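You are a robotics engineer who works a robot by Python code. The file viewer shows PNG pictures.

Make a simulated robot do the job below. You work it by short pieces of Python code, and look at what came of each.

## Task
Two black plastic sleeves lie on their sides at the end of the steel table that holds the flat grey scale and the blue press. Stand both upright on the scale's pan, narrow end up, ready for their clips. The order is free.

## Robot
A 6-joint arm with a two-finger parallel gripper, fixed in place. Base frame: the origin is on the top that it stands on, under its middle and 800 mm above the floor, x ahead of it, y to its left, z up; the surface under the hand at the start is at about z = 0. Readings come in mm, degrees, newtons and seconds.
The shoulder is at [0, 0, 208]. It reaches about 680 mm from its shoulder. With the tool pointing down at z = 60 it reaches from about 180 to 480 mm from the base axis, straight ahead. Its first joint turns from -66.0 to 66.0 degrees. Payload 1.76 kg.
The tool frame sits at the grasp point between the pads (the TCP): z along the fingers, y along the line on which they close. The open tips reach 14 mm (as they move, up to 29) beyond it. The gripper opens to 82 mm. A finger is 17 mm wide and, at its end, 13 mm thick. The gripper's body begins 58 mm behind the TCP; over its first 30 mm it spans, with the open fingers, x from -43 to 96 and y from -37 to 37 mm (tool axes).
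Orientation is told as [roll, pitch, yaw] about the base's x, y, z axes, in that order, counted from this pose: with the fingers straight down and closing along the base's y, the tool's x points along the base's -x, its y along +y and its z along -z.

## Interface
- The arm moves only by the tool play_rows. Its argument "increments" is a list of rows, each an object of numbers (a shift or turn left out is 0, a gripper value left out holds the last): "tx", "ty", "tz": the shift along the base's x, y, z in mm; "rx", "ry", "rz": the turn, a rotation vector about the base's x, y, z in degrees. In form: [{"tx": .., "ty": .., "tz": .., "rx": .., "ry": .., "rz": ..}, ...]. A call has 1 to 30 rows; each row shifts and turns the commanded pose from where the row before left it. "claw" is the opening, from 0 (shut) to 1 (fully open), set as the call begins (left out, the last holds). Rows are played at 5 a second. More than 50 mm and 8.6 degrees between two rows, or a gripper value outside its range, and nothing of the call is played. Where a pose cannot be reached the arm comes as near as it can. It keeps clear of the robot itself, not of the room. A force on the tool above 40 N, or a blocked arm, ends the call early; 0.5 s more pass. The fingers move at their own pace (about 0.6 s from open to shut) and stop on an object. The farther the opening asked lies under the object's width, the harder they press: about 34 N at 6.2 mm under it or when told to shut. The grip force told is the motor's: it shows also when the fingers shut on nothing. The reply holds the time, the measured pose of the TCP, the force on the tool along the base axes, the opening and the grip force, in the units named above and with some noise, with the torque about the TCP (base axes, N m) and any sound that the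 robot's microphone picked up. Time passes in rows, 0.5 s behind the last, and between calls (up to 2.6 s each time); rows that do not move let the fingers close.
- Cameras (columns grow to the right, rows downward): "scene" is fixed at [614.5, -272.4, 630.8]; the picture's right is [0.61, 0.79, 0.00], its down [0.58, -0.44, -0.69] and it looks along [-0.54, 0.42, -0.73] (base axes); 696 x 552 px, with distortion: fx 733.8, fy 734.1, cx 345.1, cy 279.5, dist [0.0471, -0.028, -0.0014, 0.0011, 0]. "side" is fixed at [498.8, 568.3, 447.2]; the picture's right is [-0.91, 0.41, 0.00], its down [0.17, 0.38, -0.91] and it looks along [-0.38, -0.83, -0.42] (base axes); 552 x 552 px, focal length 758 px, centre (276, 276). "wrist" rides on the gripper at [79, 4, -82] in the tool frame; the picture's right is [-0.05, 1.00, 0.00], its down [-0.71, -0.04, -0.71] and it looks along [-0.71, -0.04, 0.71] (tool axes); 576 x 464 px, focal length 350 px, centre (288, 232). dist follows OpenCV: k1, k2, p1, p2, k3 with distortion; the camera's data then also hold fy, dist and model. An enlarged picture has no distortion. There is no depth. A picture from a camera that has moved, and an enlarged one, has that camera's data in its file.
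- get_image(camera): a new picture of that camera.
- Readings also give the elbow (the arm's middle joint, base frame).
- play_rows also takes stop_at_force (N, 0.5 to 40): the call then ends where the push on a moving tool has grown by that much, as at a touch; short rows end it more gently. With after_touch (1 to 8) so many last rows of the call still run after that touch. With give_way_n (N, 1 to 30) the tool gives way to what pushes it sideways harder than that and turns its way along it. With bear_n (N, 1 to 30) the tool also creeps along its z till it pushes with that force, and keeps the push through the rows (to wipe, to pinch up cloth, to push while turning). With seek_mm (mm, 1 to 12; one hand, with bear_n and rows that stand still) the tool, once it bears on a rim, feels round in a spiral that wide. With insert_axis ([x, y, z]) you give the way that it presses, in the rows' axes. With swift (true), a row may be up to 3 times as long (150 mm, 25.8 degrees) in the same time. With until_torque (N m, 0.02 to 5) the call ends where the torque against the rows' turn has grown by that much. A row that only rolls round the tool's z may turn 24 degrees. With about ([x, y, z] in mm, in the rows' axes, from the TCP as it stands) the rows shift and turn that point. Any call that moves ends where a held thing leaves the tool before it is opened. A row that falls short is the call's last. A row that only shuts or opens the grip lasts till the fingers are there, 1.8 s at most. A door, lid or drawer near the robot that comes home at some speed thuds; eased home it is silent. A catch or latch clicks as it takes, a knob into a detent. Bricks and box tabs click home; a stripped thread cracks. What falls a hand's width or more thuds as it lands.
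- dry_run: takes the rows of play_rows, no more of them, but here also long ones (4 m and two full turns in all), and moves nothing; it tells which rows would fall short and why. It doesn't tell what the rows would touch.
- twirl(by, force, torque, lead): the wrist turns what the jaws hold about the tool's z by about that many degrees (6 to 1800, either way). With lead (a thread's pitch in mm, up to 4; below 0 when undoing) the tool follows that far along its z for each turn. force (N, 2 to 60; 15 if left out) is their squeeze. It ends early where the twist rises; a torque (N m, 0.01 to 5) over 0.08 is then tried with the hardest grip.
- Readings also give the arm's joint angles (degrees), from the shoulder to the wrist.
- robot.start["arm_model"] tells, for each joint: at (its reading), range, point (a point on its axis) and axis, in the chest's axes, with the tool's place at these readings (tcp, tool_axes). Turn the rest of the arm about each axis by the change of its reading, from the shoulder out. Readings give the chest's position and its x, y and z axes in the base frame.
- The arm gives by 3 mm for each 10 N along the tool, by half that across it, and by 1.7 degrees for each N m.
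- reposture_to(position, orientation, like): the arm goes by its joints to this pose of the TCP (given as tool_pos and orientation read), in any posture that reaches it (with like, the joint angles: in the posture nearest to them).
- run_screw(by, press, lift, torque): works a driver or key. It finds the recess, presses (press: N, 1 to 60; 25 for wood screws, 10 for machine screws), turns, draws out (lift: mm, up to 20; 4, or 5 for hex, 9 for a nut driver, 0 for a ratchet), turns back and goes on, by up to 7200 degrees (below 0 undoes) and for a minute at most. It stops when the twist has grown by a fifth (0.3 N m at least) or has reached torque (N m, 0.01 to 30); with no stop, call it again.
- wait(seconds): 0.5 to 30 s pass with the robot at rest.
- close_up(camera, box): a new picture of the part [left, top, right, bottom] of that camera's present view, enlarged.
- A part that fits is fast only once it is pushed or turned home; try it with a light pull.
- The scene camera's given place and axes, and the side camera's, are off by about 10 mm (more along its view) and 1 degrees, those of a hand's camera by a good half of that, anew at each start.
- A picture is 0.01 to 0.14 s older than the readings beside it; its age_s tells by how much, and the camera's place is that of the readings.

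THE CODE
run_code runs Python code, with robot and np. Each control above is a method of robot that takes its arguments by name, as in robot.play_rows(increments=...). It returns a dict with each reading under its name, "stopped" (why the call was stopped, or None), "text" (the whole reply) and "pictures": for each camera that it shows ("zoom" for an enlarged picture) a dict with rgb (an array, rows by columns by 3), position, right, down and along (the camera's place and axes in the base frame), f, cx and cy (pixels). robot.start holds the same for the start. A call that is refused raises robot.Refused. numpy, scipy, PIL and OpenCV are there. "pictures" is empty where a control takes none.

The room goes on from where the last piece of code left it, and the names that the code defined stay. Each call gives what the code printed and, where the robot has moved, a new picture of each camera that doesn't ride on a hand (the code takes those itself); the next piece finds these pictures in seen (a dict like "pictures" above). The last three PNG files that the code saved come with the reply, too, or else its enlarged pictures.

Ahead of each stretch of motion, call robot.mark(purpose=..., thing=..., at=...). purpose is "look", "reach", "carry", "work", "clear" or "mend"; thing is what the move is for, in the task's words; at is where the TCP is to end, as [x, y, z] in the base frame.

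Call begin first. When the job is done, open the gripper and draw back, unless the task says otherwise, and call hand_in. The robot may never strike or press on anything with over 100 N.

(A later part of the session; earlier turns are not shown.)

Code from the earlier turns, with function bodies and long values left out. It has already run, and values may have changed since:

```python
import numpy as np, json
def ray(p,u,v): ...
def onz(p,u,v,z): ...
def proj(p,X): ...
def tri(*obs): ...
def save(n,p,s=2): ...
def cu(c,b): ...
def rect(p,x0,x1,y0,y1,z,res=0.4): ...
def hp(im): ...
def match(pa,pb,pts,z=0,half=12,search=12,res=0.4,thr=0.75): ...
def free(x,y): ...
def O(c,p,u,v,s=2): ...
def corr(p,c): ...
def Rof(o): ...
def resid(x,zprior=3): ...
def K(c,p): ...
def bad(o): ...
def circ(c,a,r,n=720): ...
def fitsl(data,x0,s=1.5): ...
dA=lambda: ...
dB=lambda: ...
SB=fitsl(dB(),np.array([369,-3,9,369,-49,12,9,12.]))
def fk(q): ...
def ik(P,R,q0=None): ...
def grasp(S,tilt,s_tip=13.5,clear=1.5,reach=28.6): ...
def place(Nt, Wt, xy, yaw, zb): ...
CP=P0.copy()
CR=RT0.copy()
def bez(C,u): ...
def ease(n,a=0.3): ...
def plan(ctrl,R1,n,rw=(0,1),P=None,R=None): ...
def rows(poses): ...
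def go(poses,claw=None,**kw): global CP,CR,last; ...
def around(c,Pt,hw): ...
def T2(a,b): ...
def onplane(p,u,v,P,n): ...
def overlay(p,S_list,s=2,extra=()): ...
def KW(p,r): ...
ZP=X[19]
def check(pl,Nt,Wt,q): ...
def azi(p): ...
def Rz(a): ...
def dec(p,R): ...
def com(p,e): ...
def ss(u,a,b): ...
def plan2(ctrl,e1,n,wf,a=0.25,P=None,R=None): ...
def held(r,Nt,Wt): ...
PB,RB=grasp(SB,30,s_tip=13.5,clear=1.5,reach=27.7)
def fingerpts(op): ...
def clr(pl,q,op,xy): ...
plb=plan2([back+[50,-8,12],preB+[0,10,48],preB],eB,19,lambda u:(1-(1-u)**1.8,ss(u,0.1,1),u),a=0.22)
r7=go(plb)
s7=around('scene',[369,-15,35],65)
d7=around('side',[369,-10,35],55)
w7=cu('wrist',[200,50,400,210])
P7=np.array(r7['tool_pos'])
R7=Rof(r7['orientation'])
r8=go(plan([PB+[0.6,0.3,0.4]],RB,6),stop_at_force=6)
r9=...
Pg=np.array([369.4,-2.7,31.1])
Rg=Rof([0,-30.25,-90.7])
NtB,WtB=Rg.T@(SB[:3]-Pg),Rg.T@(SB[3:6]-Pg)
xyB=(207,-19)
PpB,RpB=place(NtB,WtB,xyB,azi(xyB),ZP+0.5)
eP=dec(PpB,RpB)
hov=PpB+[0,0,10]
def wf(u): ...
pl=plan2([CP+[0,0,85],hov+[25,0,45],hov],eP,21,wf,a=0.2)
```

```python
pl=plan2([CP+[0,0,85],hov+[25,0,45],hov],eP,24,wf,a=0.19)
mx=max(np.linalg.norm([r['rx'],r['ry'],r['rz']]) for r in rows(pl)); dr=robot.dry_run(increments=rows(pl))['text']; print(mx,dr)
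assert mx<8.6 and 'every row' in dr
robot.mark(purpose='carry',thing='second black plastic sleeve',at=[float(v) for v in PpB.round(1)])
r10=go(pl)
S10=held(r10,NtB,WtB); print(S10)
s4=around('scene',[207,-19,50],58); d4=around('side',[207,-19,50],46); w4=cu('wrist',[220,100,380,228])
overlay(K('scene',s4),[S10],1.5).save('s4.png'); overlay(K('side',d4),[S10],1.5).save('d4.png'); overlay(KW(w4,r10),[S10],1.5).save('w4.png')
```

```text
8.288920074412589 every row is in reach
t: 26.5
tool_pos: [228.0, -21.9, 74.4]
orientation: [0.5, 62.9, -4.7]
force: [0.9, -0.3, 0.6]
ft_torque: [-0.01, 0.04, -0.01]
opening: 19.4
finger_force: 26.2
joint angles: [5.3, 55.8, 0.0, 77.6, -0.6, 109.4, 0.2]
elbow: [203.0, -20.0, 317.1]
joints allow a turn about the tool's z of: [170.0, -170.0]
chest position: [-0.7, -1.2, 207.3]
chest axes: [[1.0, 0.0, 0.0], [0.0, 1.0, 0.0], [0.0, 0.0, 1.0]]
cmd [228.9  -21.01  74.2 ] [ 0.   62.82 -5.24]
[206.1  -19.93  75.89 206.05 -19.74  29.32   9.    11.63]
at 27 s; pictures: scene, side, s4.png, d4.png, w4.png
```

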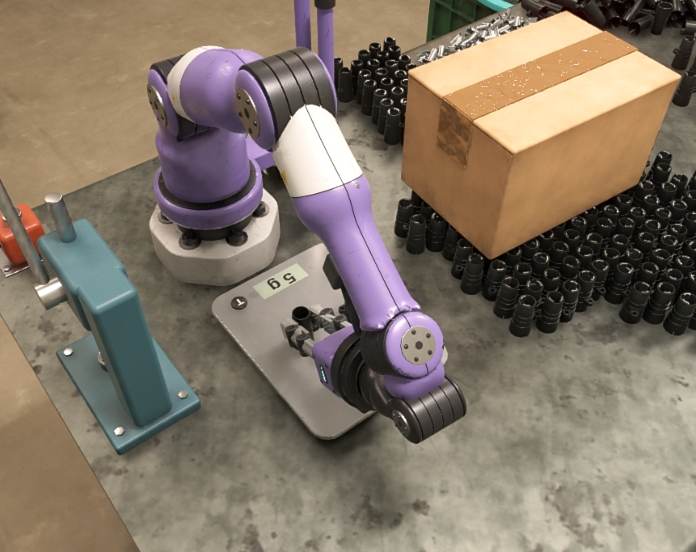

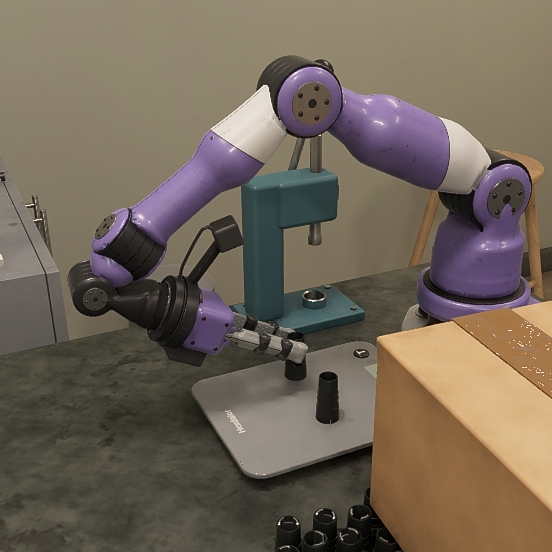

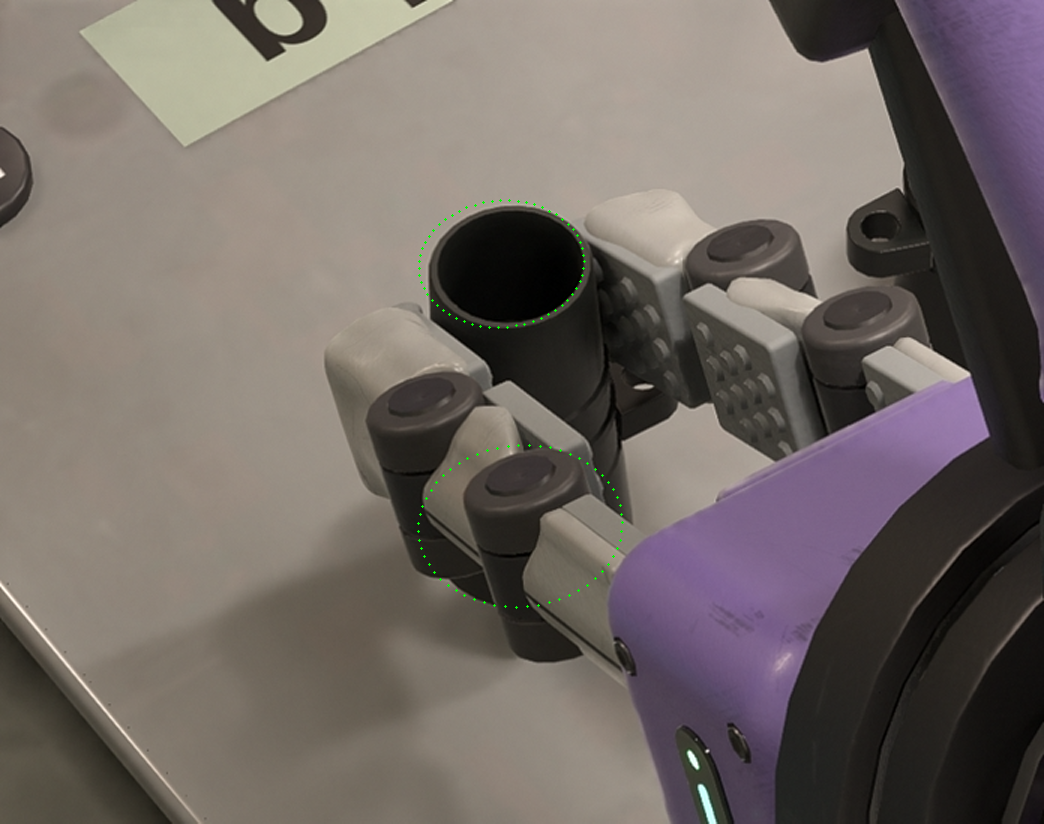

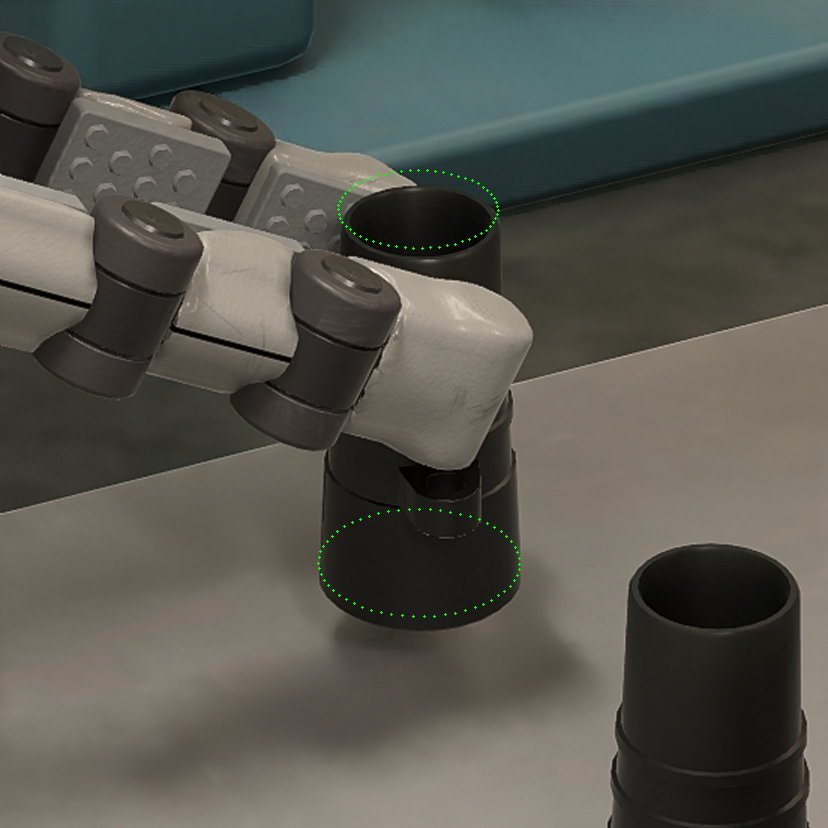

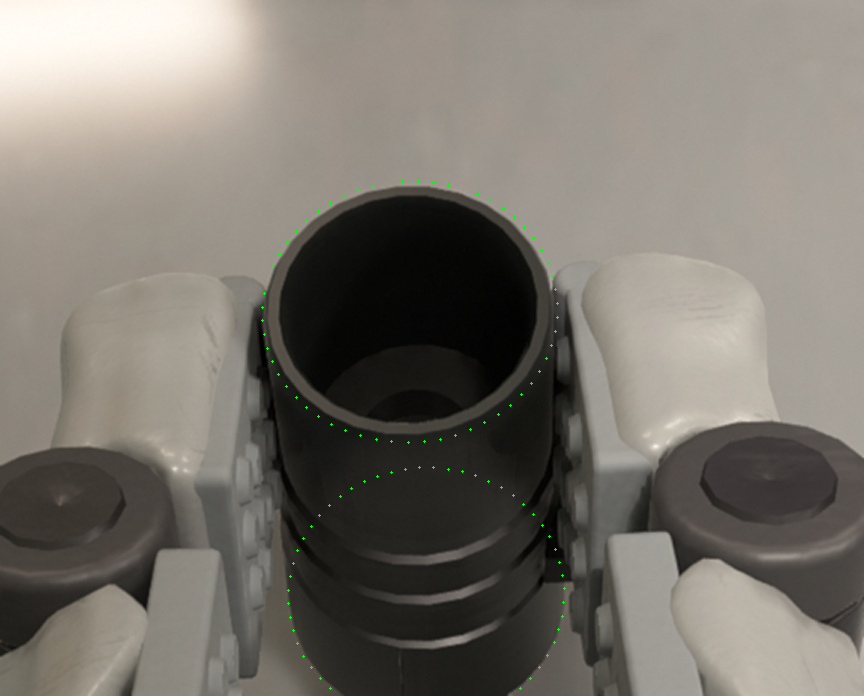

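```python
r11=go([(CP-[0,0,d],CR) for d in np.cumsum([2.5,2.8,2.0,1.3,0.8,0.6,0.4])],stop_at_force=2.5)
s5=cu('scene',[230,250,400,385]); d5=around('side',[207,-19,40],46); save('s5',s5,1.5); save('d5',d5,1.5)
e11=dec(CP,CR); rad=np.array([np.cos(np.radians(azi(CP))),np.sin(np.radians(azi(CP))),0])
end=CP+rad*62+[0,0,115]
plc=[(CP,CR)]*3+plan2([CP+rad*48+[0,0,50],end],[5,0,0],11,lambda u:(1-(1-u)**1.15,u,u),a=0.27)
q=clr(plc,r11['joint angles'],37,xyB)
print(robot.dry_run(increments=rows(plc))['text'])
```

```text
t: 28.7
tool_pos: [229.4, -21.0, 65.6]
orientation: [0.5, 62.8, -4.6]
force: [-0.3, 0.4, 1.4]
ft_torque: [0.02, 0.03, -0.01]
opening: 19.4
finger_force: 26.0
joint angles: [5.1, 57.5, 0.0, 77.0, 0.0, 108.3, -0.3]
elbow: [204.7, -16.2, 309.0]
joints allow a turn about the tool's z of: [170.0, -170.0]
chest position: [-0.7, -1.2, 207.3]
chest axes: [[1.0, 0.0, 0.0], [0.0, 1.0, 0.0], [0.0, 0.0, 1.0]]
stopped in row 7: the force on the tool changed by as much as was asked; the commanded pose now lies on the row's line, as far along as the tool got
cmd [229.4 -21.   65.6] [ 0.5 62.8 -4.6]
[229. -21.  66.] [  5.2  57.4   0.   76.9  -0.2 108.5  -0.1] 0.0 sleeve gap 8.0 lowest [208. -51.  46.] ymax 13.0 rot 0.0
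[229. -21.  66.] [  5.2  57.4  -0.   76.9  -0.2 108.5  -0.1] 0.0 sleeve gap 8.0 lowest [208. -51.  46.] ymax 13.0 rot 0.0
[229. -21.  66.] [  5.2  57.4  -0.   76.9  -0.2 108.5  -0.1] 0.0 sleeve gap 8.0 lowest [208. -51.  46.] ymax 13.0 rot 0.0
[231. -21.  68.] [  5.2  56.3   0.   77.4  -0.2 107.7  -0.1] 0.0 sleeve gap 8.0 lowest [210. -51.  47.] ymax 13.0 rot 1.4
[237. -22.  74.] [  5.2  53.    0.   78.7  -0.2 105.5  -0. ] 0.0 sleeve gap 8.5 lowest [217. -52.  52.] ymax 12.0 rot 4.1
[246. -23.  85.] [  5.3  47.6   0.   81.1  -0.3 101.8   0.1] 0.0 sleeve gap 15.4 lowest [229. -53.  61.] ymax 12.0 rot 6.8
[256. -23.  98.] [ 5.3 41.1  0.  84.  -0.8 97.3  0.6] 0.0 sleeve gap 28.2 lowest [242. -54.  73.] ymax 11.0 rot 7.9
[265. -24. 112.] [ 5.1 34.9 -0.  87.1  1.  92.9 -1. ] 0.0 sleeve gap 42.3 lowest [255. -55.  86.] ymax 11.0 rot 7.7
[272. -25. 127.] [ 5.2 28.7 -0.  90.2  0.3 88.5 -0.3] 0.0 sleeve gap 56.9 lowest [266. -56.  99.] ymax 11.0 rot 7.5
[279. -26. 141.] [ 5.2 22.8  0.  93.1  0.1 84.3 -0.2] 0.0 sleeve gap 71.9 lowest [276. -57. 114.] ymax 12.0 rot 7.1
[285. -26. 157.] [ 5.2 17.2 -0.  95.8  0.1 80.4 -0.1] 0.0 sleeve gap 87.2 lowest [285. -58. 129.] ymax 12.0 rot 6.7
[289. -26. 170.] [ 5.2 12.9  0.  97.7  0.  77.7 -0. ] 0.0 sleeve gap 100.2 lowest [297.   4. 143.] ymax 12.0 rot 5.2
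[291. -27. 178.] [ 5.2 10.7 -0.  98.4  0.  76.5 -0. ] 0.0 sleeve gap 108.0 lowest [300.   4. 151.] ymax 12.0 rot 2.7
[291. -27. 181.] [ 5.2 10.1  0.  98.5  0.  76.4 -0. ] 0.0 sleeve gap 110.6 lowest [296. -46. 154.] ymax 12.0 rot 0.7
every row is in reach
at 29 s; pictures: scene, side, s5.png, d5.png
```

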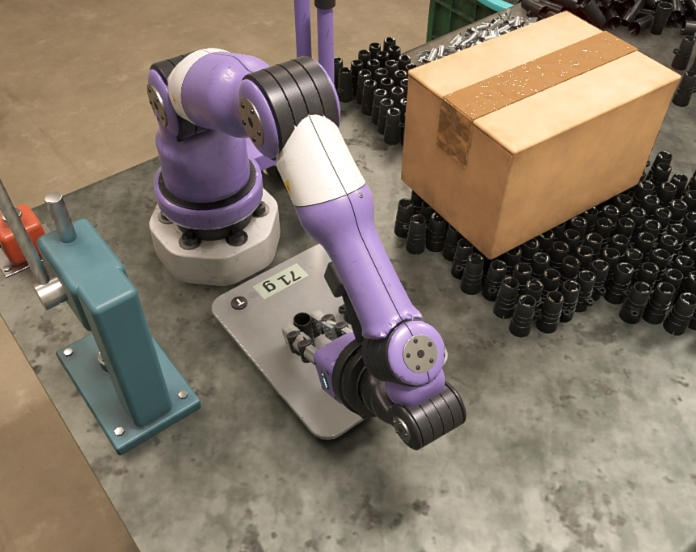

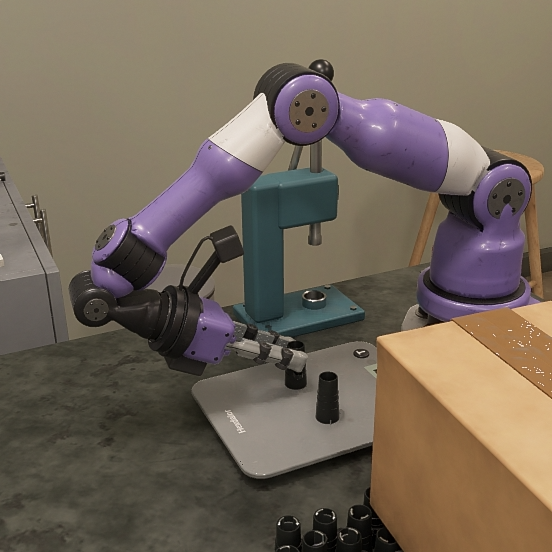

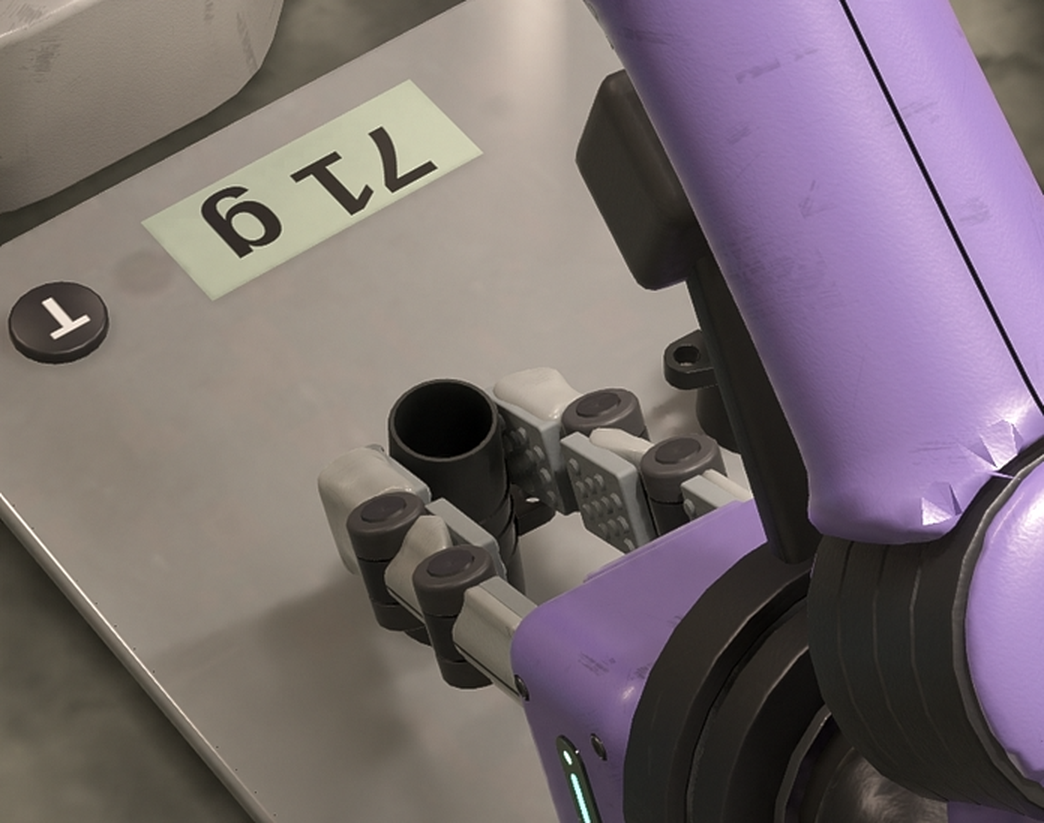

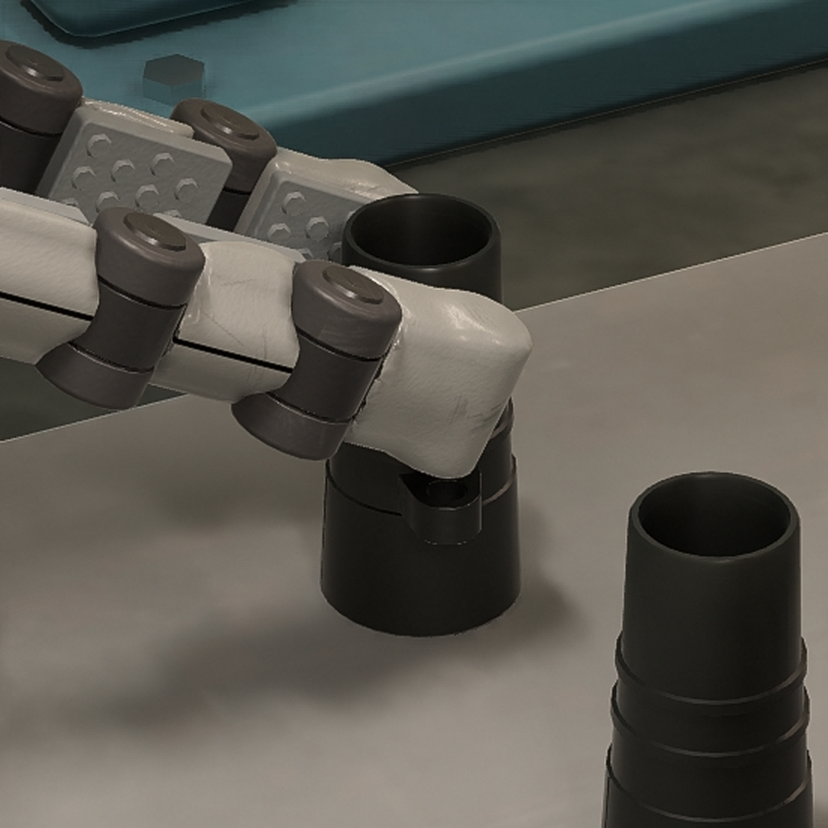

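```python
CR=com(CP,eP)
plc=[(CP,CR)]*3+plan2([CP+rad*48+[0,0,50],end],[5,0,0],11,lambda u:(1-(1-min(u,1))**1.15,u,u),a=0.27)
dr=robot.dry_run(increments=rows(plc))['text']; assert 'every row' in dr
robot.mark(purpose='clear',thing='second black plastic sleeve',at=[float(v) for v in end.round(1)])
r12=go(plc,claw=0.52)
save('f1',cu('scene',[200,235,440,425]),1.5); save('f2',cu('side',[250,320,380,450]),1.5)
```

```text
t: 32.4
tool_pos: [290.4, -28.2, 179.6]
orientation: [0.0, 4.8, -5.1]
force: [0.0, -0.1, 0.3]
ft_torque: [-0.02, 0.01, 0.0]
opening: 42.4
finger_force: 0.1
joint angles: [5.4, 9.8, 0.0, 98.9, 0.2, 76.1, -0.5]
elbow: [61.9, -5.3, 431.1]
joints allow a turn about the tool's z of: [170.0, -170.0]
chest position: [-0.7, -1.2, 207.3]
chest axes: [[1.0, 0.0, 0.0], [0.0, 1.0, 0.0], [0.0, 0.0, 1.0]]
cmd [291.14 -26.65 180.6 ] [-0.    5.   -5.23]
at 32 s; pictures: scene, side, f1.png, f2.png
```

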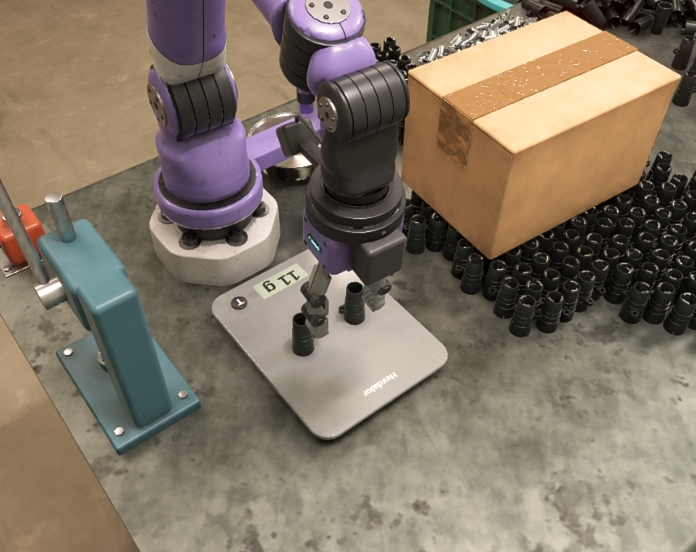

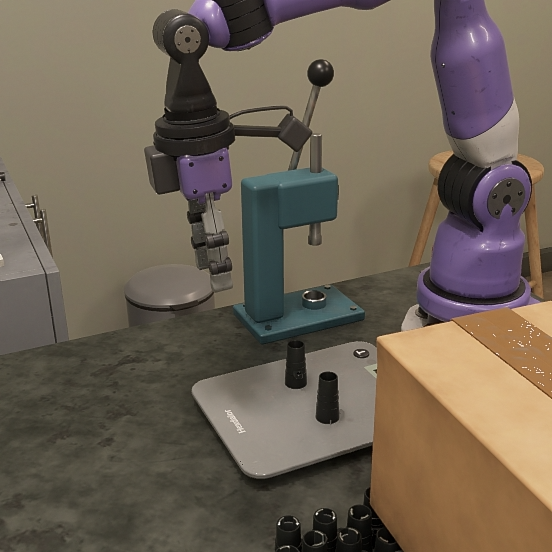

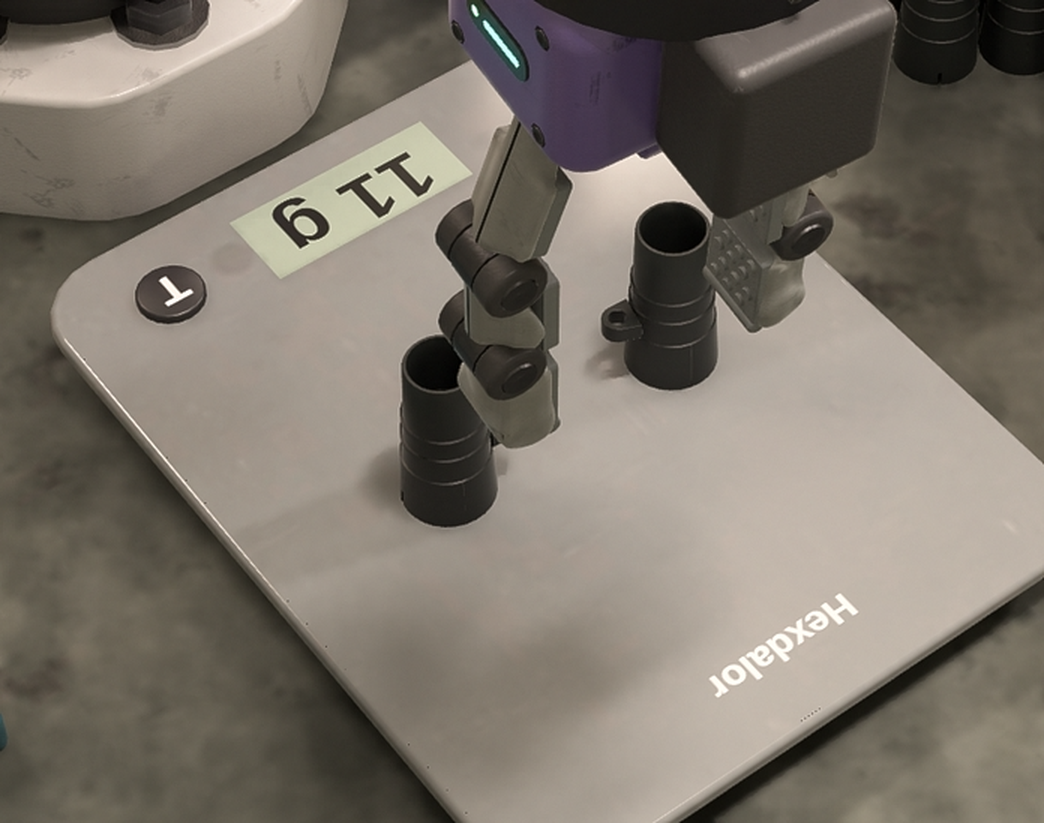

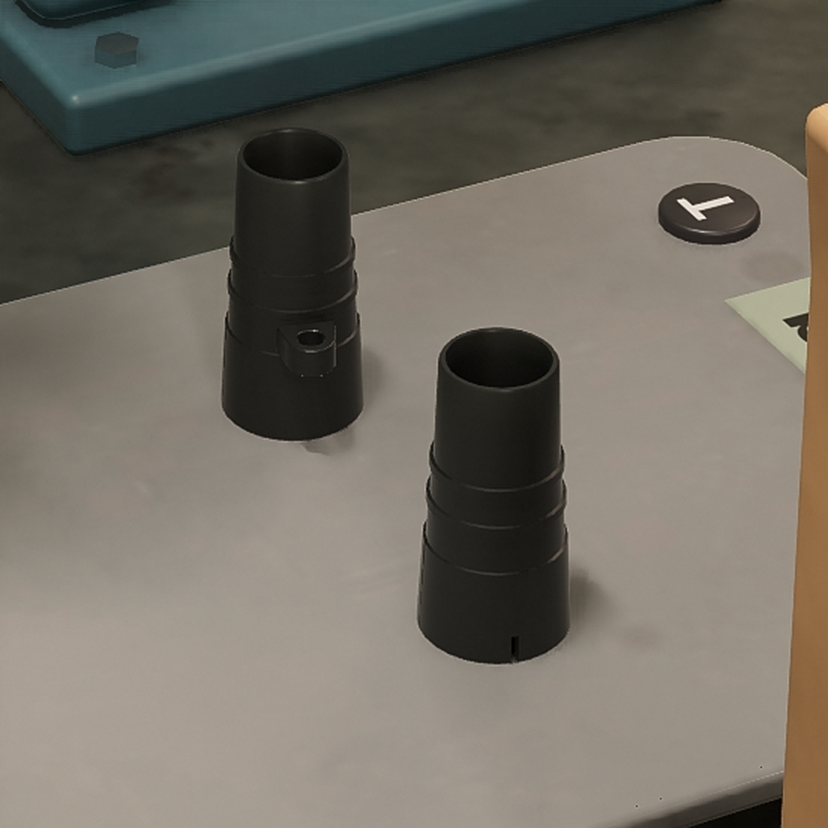

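Request:
hand_in()

```text
Handed in.
```

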